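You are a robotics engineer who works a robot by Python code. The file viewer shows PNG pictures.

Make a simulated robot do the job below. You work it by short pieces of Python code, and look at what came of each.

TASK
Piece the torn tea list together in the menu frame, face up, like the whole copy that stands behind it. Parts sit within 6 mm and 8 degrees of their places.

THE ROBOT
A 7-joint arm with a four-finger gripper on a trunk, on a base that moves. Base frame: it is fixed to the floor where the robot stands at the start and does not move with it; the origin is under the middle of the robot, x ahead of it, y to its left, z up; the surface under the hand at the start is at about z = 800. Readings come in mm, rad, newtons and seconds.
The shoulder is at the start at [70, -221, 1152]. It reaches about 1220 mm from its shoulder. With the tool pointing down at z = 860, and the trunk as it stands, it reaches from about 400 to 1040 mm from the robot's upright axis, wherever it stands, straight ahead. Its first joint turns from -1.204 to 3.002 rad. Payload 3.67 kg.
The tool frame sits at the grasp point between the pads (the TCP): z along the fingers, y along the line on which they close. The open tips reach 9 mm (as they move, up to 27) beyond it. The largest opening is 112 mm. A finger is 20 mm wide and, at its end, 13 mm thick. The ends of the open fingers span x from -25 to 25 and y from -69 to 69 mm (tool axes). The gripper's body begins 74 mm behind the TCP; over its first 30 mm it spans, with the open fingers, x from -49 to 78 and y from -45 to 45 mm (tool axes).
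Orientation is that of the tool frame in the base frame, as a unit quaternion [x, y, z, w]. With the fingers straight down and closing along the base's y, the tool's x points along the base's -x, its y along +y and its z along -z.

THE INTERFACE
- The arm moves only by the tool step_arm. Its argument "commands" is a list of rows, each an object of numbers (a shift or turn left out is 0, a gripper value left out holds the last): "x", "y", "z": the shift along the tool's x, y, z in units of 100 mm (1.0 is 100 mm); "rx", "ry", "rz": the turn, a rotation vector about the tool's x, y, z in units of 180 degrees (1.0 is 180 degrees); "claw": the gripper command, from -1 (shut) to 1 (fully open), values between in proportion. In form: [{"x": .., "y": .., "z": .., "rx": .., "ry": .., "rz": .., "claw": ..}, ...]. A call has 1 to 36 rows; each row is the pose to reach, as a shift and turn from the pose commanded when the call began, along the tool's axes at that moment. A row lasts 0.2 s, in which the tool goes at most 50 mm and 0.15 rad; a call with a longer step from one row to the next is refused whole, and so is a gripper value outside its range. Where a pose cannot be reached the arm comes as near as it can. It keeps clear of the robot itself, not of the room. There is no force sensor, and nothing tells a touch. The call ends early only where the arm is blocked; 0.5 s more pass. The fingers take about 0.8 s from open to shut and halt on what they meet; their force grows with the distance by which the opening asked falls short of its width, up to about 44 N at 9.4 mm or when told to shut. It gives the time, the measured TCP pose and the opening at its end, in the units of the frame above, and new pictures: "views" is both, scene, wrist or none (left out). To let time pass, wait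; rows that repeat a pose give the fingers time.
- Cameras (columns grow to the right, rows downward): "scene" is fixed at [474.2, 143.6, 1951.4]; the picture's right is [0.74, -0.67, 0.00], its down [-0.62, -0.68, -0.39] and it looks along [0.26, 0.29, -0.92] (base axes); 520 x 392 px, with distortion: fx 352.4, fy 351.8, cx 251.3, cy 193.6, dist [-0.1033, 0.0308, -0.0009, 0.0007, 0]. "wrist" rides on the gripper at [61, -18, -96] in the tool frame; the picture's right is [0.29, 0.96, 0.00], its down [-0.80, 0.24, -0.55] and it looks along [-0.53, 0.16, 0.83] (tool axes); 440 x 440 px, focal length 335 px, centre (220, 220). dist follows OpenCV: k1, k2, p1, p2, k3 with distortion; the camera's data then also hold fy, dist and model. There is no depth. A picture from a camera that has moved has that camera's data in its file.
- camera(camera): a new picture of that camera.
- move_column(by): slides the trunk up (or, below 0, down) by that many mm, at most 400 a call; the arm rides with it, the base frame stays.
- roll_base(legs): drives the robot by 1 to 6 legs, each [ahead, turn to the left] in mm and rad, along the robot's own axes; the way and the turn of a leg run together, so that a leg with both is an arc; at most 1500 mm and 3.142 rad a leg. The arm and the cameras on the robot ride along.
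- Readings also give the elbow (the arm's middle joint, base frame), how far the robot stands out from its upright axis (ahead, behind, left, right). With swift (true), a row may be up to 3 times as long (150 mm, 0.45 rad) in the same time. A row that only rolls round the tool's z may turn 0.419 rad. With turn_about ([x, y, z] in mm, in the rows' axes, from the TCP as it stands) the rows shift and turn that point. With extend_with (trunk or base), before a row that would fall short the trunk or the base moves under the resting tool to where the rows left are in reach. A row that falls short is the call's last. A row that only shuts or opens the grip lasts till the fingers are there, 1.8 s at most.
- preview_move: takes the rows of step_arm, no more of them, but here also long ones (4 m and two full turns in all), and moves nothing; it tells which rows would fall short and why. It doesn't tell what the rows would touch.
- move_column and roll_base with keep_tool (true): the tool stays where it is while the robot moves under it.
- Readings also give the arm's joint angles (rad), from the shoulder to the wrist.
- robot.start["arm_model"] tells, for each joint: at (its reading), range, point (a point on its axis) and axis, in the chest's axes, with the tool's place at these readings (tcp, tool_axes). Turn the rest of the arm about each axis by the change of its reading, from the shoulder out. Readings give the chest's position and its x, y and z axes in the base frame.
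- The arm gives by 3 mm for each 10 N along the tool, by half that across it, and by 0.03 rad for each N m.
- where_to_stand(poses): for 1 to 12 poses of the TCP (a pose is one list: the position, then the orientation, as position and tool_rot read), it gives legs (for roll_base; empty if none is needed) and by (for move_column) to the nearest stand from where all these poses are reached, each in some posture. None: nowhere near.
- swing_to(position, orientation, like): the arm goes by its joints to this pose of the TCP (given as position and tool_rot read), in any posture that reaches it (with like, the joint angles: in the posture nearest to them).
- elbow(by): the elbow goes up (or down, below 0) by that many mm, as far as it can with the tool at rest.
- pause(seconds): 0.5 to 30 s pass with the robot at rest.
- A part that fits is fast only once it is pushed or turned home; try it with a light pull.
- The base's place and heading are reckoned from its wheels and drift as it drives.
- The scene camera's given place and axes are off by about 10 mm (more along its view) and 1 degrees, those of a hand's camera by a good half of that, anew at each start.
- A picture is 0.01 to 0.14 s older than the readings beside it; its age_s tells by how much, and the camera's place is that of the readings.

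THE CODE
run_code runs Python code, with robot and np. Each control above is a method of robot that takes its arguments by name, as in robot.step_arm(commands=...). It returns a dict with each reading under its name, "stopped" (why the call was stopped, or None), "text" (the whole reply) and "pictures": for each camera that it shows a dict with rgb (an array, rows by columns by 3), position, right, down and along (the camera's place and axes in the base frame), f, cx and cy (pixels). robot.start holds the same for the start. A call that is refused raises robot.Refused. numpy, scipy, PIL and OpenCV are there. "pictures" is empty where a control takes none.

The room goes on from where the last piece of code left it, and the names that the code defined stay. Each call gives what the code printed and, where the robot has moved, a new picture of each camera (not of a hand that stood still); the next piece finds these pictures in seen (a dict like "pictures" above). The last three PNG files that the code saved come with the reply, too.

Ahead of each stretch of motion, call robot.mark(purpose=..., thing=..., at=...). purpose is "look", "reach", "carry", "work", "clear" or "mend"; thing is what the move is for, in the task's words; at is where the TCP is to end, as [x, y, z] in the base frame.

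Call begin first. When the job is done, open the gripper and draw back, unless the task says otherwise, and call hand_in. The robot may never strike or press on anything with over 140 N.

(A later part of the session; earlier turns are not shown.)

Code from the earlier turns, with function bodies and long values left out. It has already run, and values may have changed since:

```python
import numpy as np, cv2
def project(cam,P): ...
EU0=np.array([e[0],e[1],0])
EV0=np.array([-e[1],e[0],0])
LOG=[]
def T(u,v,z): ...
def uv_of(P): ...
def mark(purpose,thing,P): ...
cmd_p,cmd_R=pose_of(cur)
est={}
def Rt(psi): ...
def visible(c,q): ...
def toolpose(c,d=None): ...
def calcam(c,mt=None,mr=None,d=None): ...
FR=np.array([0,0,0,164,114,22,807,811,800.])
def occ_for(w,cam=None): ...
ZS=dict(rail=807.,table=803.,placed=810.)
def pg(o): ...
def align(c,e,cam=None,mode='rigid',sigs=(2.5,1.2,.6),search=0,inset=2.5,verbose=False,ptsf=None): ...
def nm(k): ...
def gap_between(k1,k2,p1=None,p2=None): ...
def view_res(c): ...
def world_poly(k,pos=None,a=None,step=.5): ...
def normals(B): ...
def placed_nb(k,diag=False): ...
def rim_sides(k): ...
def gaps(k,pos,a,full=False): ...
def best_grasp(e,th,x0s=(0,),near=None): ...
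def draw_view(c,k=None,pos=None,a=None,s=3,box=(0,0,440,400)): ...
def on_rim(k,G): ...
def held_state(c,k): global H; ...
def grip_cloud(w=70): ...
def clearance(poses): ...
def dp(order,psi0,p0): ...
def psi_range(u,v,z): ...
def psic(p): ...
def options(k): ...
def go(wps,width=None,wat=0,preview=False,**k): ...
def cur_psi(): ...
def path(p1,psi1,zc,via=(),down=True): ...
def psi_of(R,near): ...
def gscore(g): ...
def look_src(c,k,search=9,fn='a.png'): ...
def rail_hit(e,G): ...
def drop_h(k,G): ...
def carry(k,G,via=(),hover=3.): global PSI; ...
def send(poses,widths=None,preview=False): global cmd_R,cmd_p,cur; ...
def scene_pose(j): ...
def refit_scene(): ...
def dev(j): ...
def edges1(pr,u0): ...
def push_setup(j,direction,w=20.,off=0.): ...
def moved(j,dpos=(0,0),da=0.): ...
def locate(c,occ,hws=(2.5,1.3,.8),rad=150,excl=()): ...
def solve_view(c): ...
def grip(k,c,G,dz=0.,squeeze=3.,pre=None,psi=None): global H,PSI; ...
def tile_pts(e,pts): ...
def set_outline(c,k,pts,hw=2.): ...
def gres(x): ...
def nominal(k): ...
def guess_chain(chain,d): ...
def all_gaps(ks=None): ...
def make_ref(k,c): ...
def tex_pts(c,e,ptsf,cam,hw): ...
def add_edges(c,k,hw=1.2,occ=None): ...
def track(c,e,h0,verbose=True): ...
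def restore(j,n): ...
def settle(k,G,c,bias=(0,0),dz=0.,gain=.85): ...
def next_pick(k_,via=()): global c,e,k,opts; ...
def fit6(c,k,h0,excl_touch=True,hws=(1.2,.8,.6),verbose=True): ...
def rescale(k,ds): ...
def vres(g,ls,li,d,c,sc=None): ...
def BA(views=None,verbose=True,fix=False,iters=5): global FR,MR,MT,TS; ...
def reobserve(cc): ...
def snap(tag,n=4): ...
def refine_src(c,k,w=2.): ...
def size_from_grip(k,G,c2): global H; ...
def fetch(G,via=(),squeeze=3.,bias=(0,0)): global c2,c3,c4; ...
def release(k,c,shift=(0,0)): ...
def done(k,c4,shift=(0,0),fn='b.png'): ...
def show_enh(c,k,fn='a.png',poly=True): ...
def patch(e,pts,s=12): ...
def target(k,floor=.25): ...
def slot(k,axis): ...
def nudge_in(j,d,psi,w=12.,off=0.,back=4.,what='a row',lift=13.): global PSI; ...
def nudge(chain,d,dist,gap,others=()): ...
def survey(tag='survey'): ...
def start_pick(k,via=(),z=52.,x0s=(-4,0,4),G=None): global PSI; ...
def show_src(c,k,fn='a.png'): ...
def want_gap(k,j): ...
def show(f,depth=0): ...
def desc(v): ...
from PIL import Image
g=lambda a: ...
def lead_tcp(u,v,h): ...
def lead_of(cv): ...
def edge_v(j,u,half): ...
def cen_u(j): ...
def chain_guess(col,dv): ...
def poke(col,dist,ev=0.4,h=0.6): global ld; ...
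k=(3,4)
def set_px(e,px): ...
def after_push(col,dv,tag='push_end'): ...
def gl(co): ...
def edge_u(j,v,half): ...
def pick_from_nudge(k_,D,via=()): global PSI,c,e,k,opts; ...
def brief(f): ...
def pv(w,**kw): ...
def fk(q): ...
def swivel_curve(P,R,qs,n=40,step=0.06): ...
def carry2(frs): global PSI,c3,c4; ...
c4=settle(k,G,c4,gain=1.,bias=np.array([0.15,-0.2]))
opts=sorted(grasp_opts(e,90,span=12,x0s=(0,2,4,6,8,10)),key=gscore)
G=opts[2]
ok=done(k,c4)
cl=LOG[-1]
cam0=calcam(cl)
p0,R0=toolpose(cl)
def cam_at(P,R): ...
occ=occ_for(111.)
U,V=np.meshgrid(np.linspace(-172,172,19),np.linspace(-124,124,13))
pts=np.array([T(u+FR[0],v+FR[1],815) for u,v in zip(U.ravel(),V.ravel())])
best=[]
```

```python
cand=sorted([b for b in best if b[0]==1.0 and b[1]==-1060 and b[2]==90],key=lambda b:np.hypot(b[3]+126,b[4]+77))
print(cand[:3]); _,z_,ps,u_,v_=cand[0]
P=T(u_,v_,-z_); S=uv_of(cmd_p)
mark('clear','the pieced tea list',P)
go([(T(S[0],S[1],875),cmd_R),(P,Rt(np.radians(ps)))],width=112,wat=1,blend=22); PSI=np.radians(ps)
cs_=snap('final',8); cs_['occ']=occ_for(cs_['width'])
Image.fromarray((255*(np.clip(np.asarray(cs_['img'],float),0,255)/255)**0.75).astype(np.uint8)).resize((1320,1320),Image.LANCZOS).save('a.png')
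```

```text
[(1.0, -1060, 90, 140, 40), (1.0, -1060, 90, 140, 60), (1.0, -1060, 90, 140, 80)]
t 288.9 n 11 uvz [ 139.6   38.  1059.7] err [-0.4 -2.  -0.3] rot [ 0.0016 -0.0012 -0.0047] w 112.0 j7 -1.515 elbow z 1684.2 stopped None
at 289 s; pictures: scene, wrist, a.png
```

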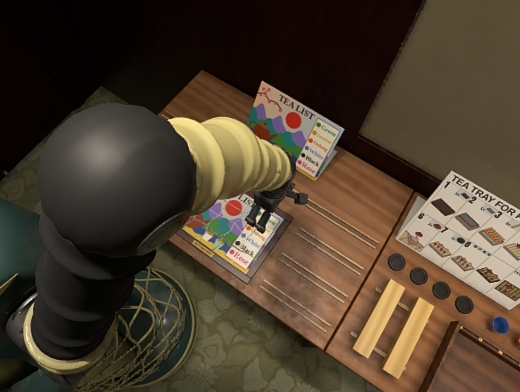

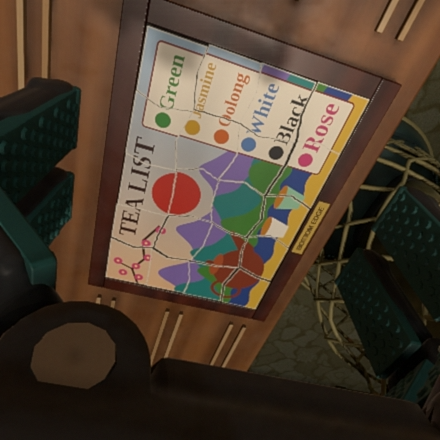

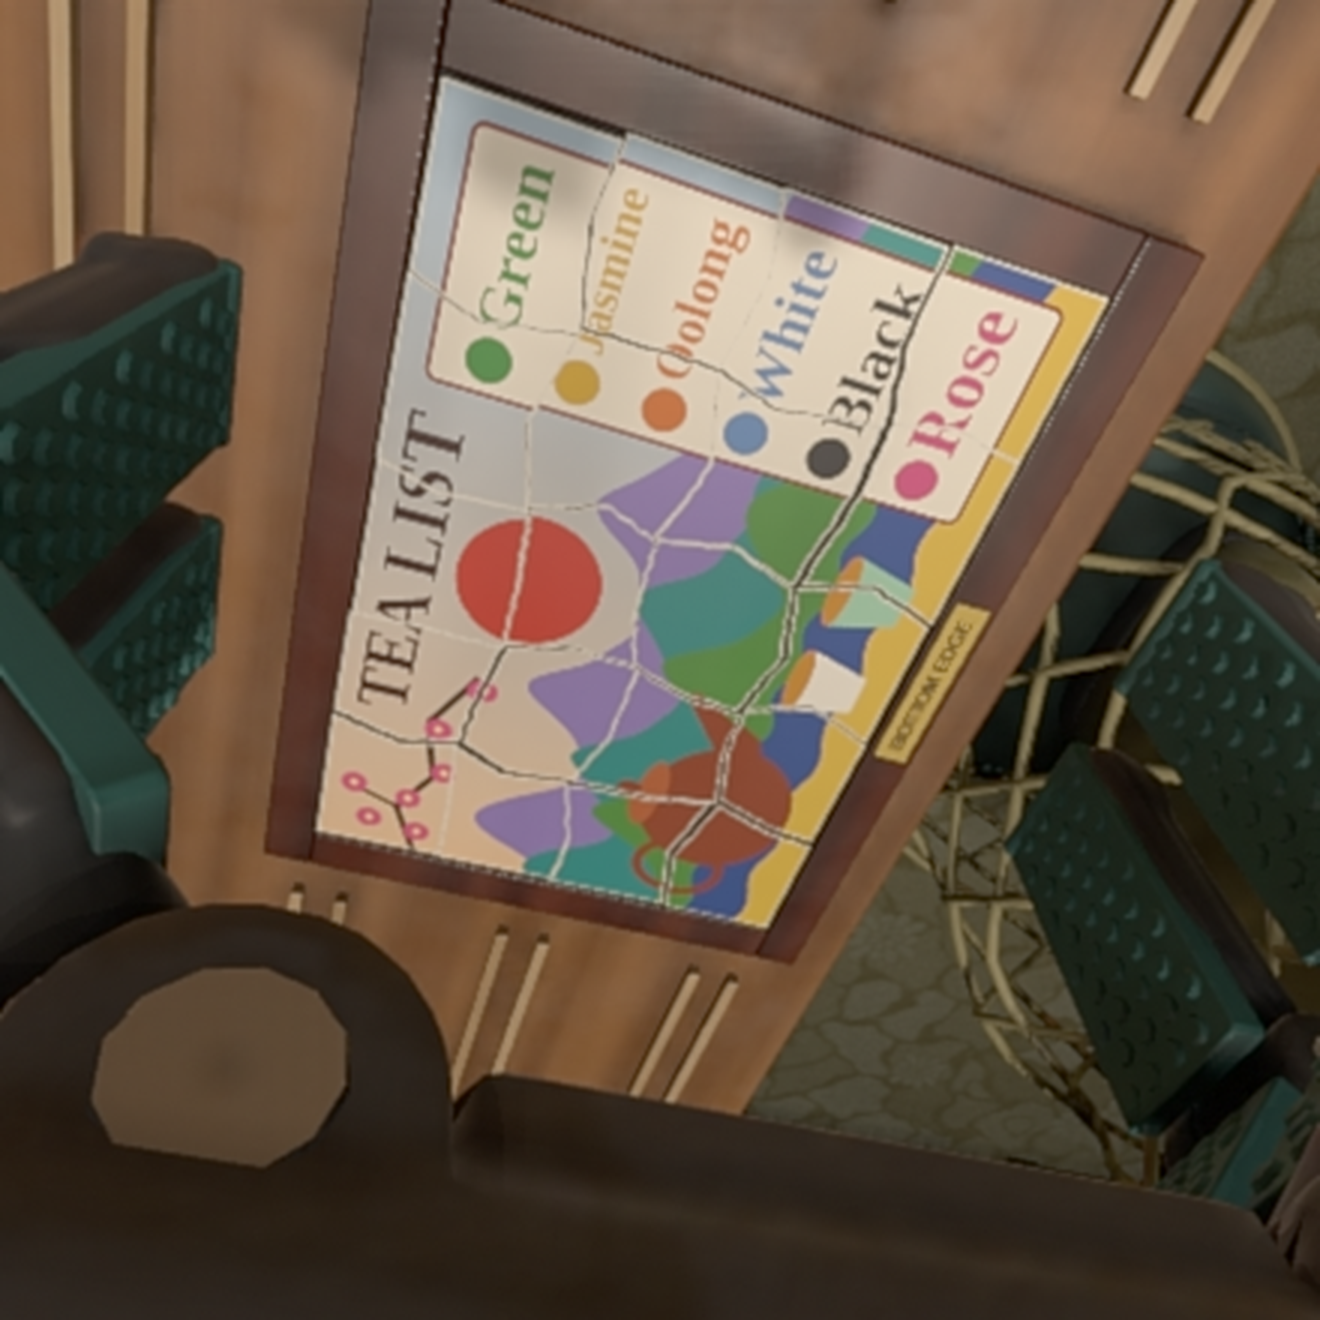

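```python
for j in est: moved(j)
try:
    locate(cs_,cs_['occ'],hws=(4,3,2,1.3),rad=500)
except Exception as ex: print('ERR',repr(ex))
worst=0;wa=0
for r_ in range(4):
    rowtxt=[]
    for c_ in range(5):
        j=(r_,c_); ej=dict(est[j]); pn,an=nominal(j)
        d1=est[j]['pos']-pn; a1=np.degrees(est[j]['a']-an)
        ej['pos']=pn.copy(); ej['a']=an
        al=align(cs_,ej,search=3,inset=4.0)
        rowtxt.append('%s edge(%.1f,%.1f;%.1f) tex(%.1f,%.1f;%.1f n%.2f)'%(j,d1[0],d1[1],a1,al['b'][0],al['b'][1],np.degrees(al['x'][2]/30),al['ncc']))
        worst=max(worst,np.linalg.norm(d1)); wa=max(wa,abs(a1))
    print('\n'.join(rowtxt))
print('worst',worst,wa)
U,V=np.meshgrid(np.arange(-190,190,1/3.5),np.arange(140,-140,-1/3.5))
Pw=T(0,0,ZS['placed'])+(U+FR[0])[...,None]*EU0+(V+FR[1])[...,None]*EV0
q=project(calcam(cs_),Pw).astype(np.float32)
o_=cv2.remap(np.asarray(cs_['img'],np.float32),q[...,0],q[...,1],cv2.INTER_CUBIC)
Image.fromarray((255*(np.clip(o_,0,255)/255)**0.75).astype(np.uint8)).save('a.png')
s1=robot.camera(camera='scene')['pictures']['scene']['rgb']; s0=robot.start['pictures']['scene']['rgb']
Image.fromarray(np.hstack([s0[60:392,230:520],s1[60:392,230:520]])).resize((1450,830),Image.LANCZOS).save('b.png')
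```

```text
(0, 0) edge(1.1,0.2;1.2) tex(1.4,0.1;1.2 n0.96)
(0, 1) edge(3.1,0.7;0.1) tex(2.9,0.6;0.1 n0.98)
(0, 2) edge(1.2,-0.4;0.1) tex(1.3,-0.5;0.1 n0.99)
(0, 3) edge(-0.0,-0.0;-0.4) tex(0.1,-0.1;-0.3 n0.98)
(0, 4) edge(-0.7,-0.6;-0.5) tex(-0.7,-0.7;-0.2 n0.98)
(1, 0) edge(1.9,1.3;1.4) tex(2.1,1.5;1.1 n0.97)
(1, 1) edge(3.3,-0.1;-1.0) tex(3.1,-0.2;-0.8 n0.98)
(1, 2) edge(2.7,1.1;-0.2) tex(2.6,0.9;-0.4 n0.99)
(1, 3) edge(1.1,1.2;-1.1) tex(1.3,1.1;-0.8 n0.94)
(1, 4) edge(1.1,-0.1;-0.9) tex(1.1,-0.0;-1.1 n0.98)
(2, 0) edge(1.7,3.1;1.4) tex(2.0,3.4;1.4 n0.96)
(2, 1) edge(1.6,1.3;-2.6) tex(2.0,1.7;-0.9 n0.98)
(2, 2) edge(2.1,3.5;-1.4) tex(2.5,3.0;-1.5 n0.98)
(2, 3) edge(1.2,2.9;-0.4) tex(1.5,3.0;-0.2 n0.99)
(2, 4) edge(0.8,1.9;-0.9) tex(0.8,1.8;-1.0 n0.98)
(3, 0) edge(1.8,1.8;-0.2) tex(1.7,2.1;-0.0 n0.97)
(3, 1) edge(3.8,1.6;0.4) tex(3.9,2.3;-0.8 n0.98)
(3, 2) edge(2.8,2.0;0.1) tex(2.8,2.2;0.1 n0.99)
(3, 3) edge(2.9,1.2;-0.0) tex(3.0,1.4;0.1 n0.99)
(3, 4) edge(1.2,1.4;0.0) tex(1.2,1.6;0.0 n0.99)
worst 4.082974449751632 2.617085947486962
at 289 s; pictures: a.png, b.png
```

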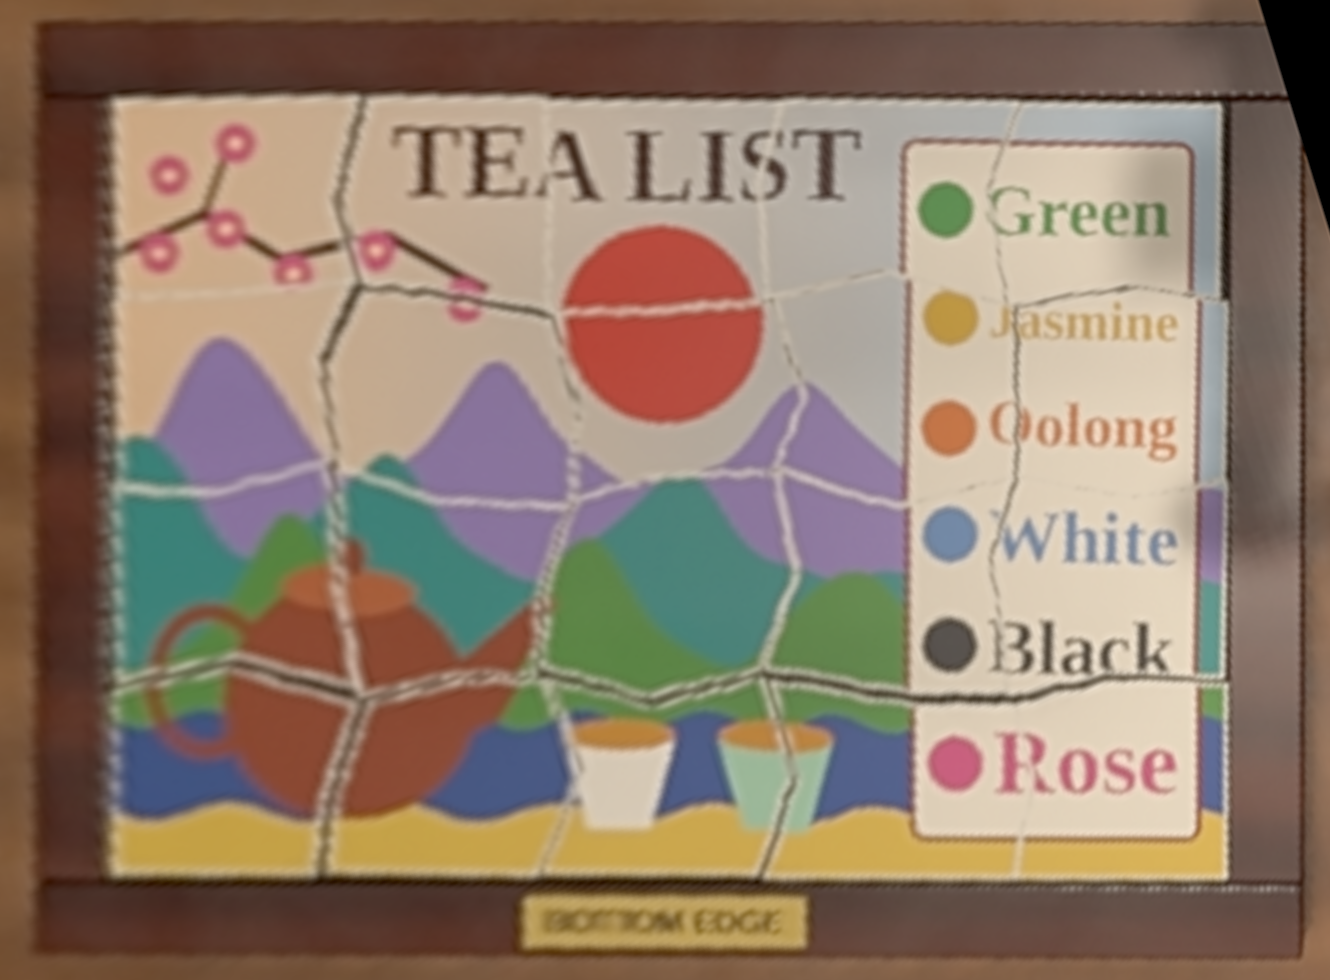

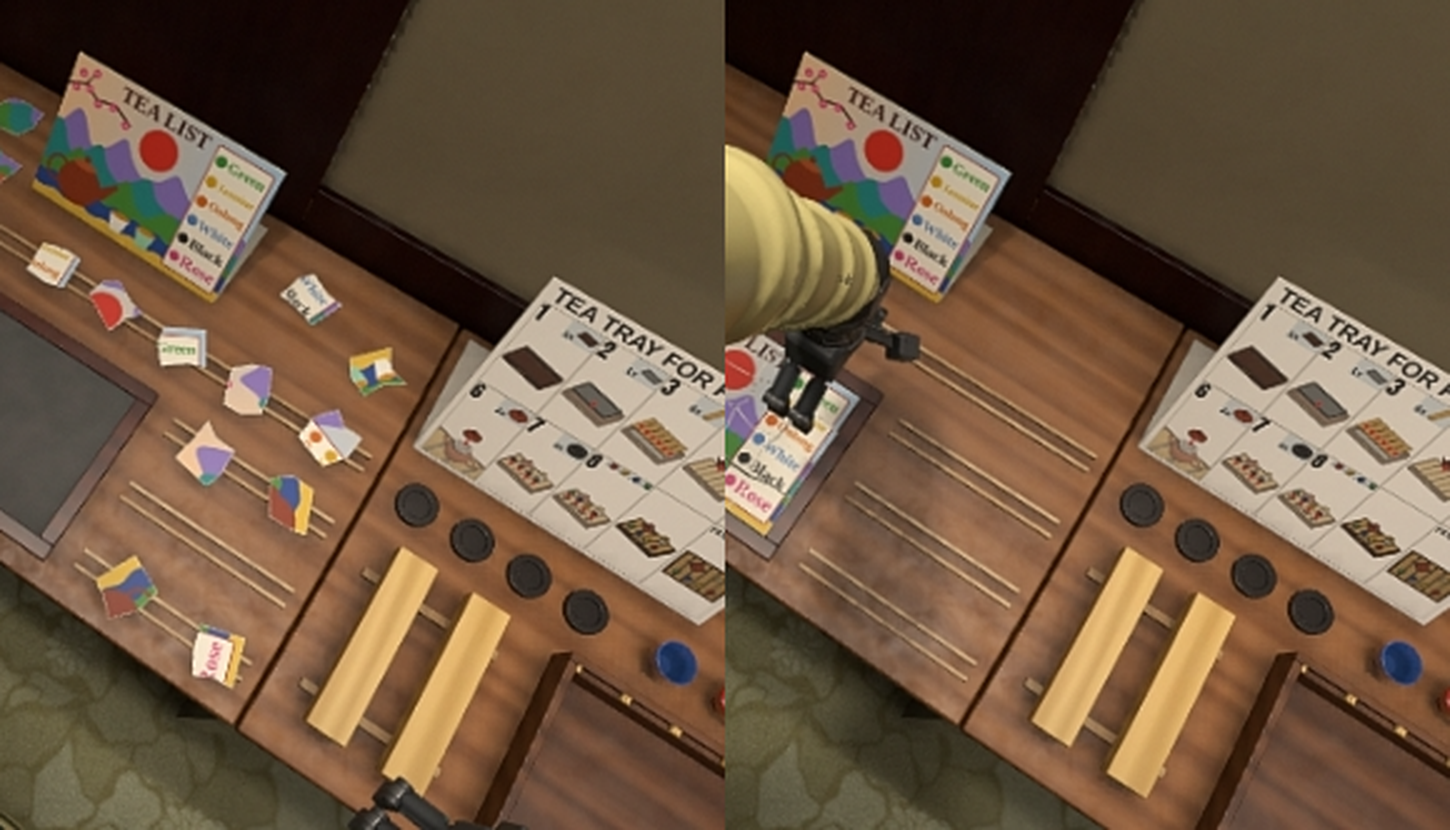

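Request:
hand_in()

```text
Handed in.
```

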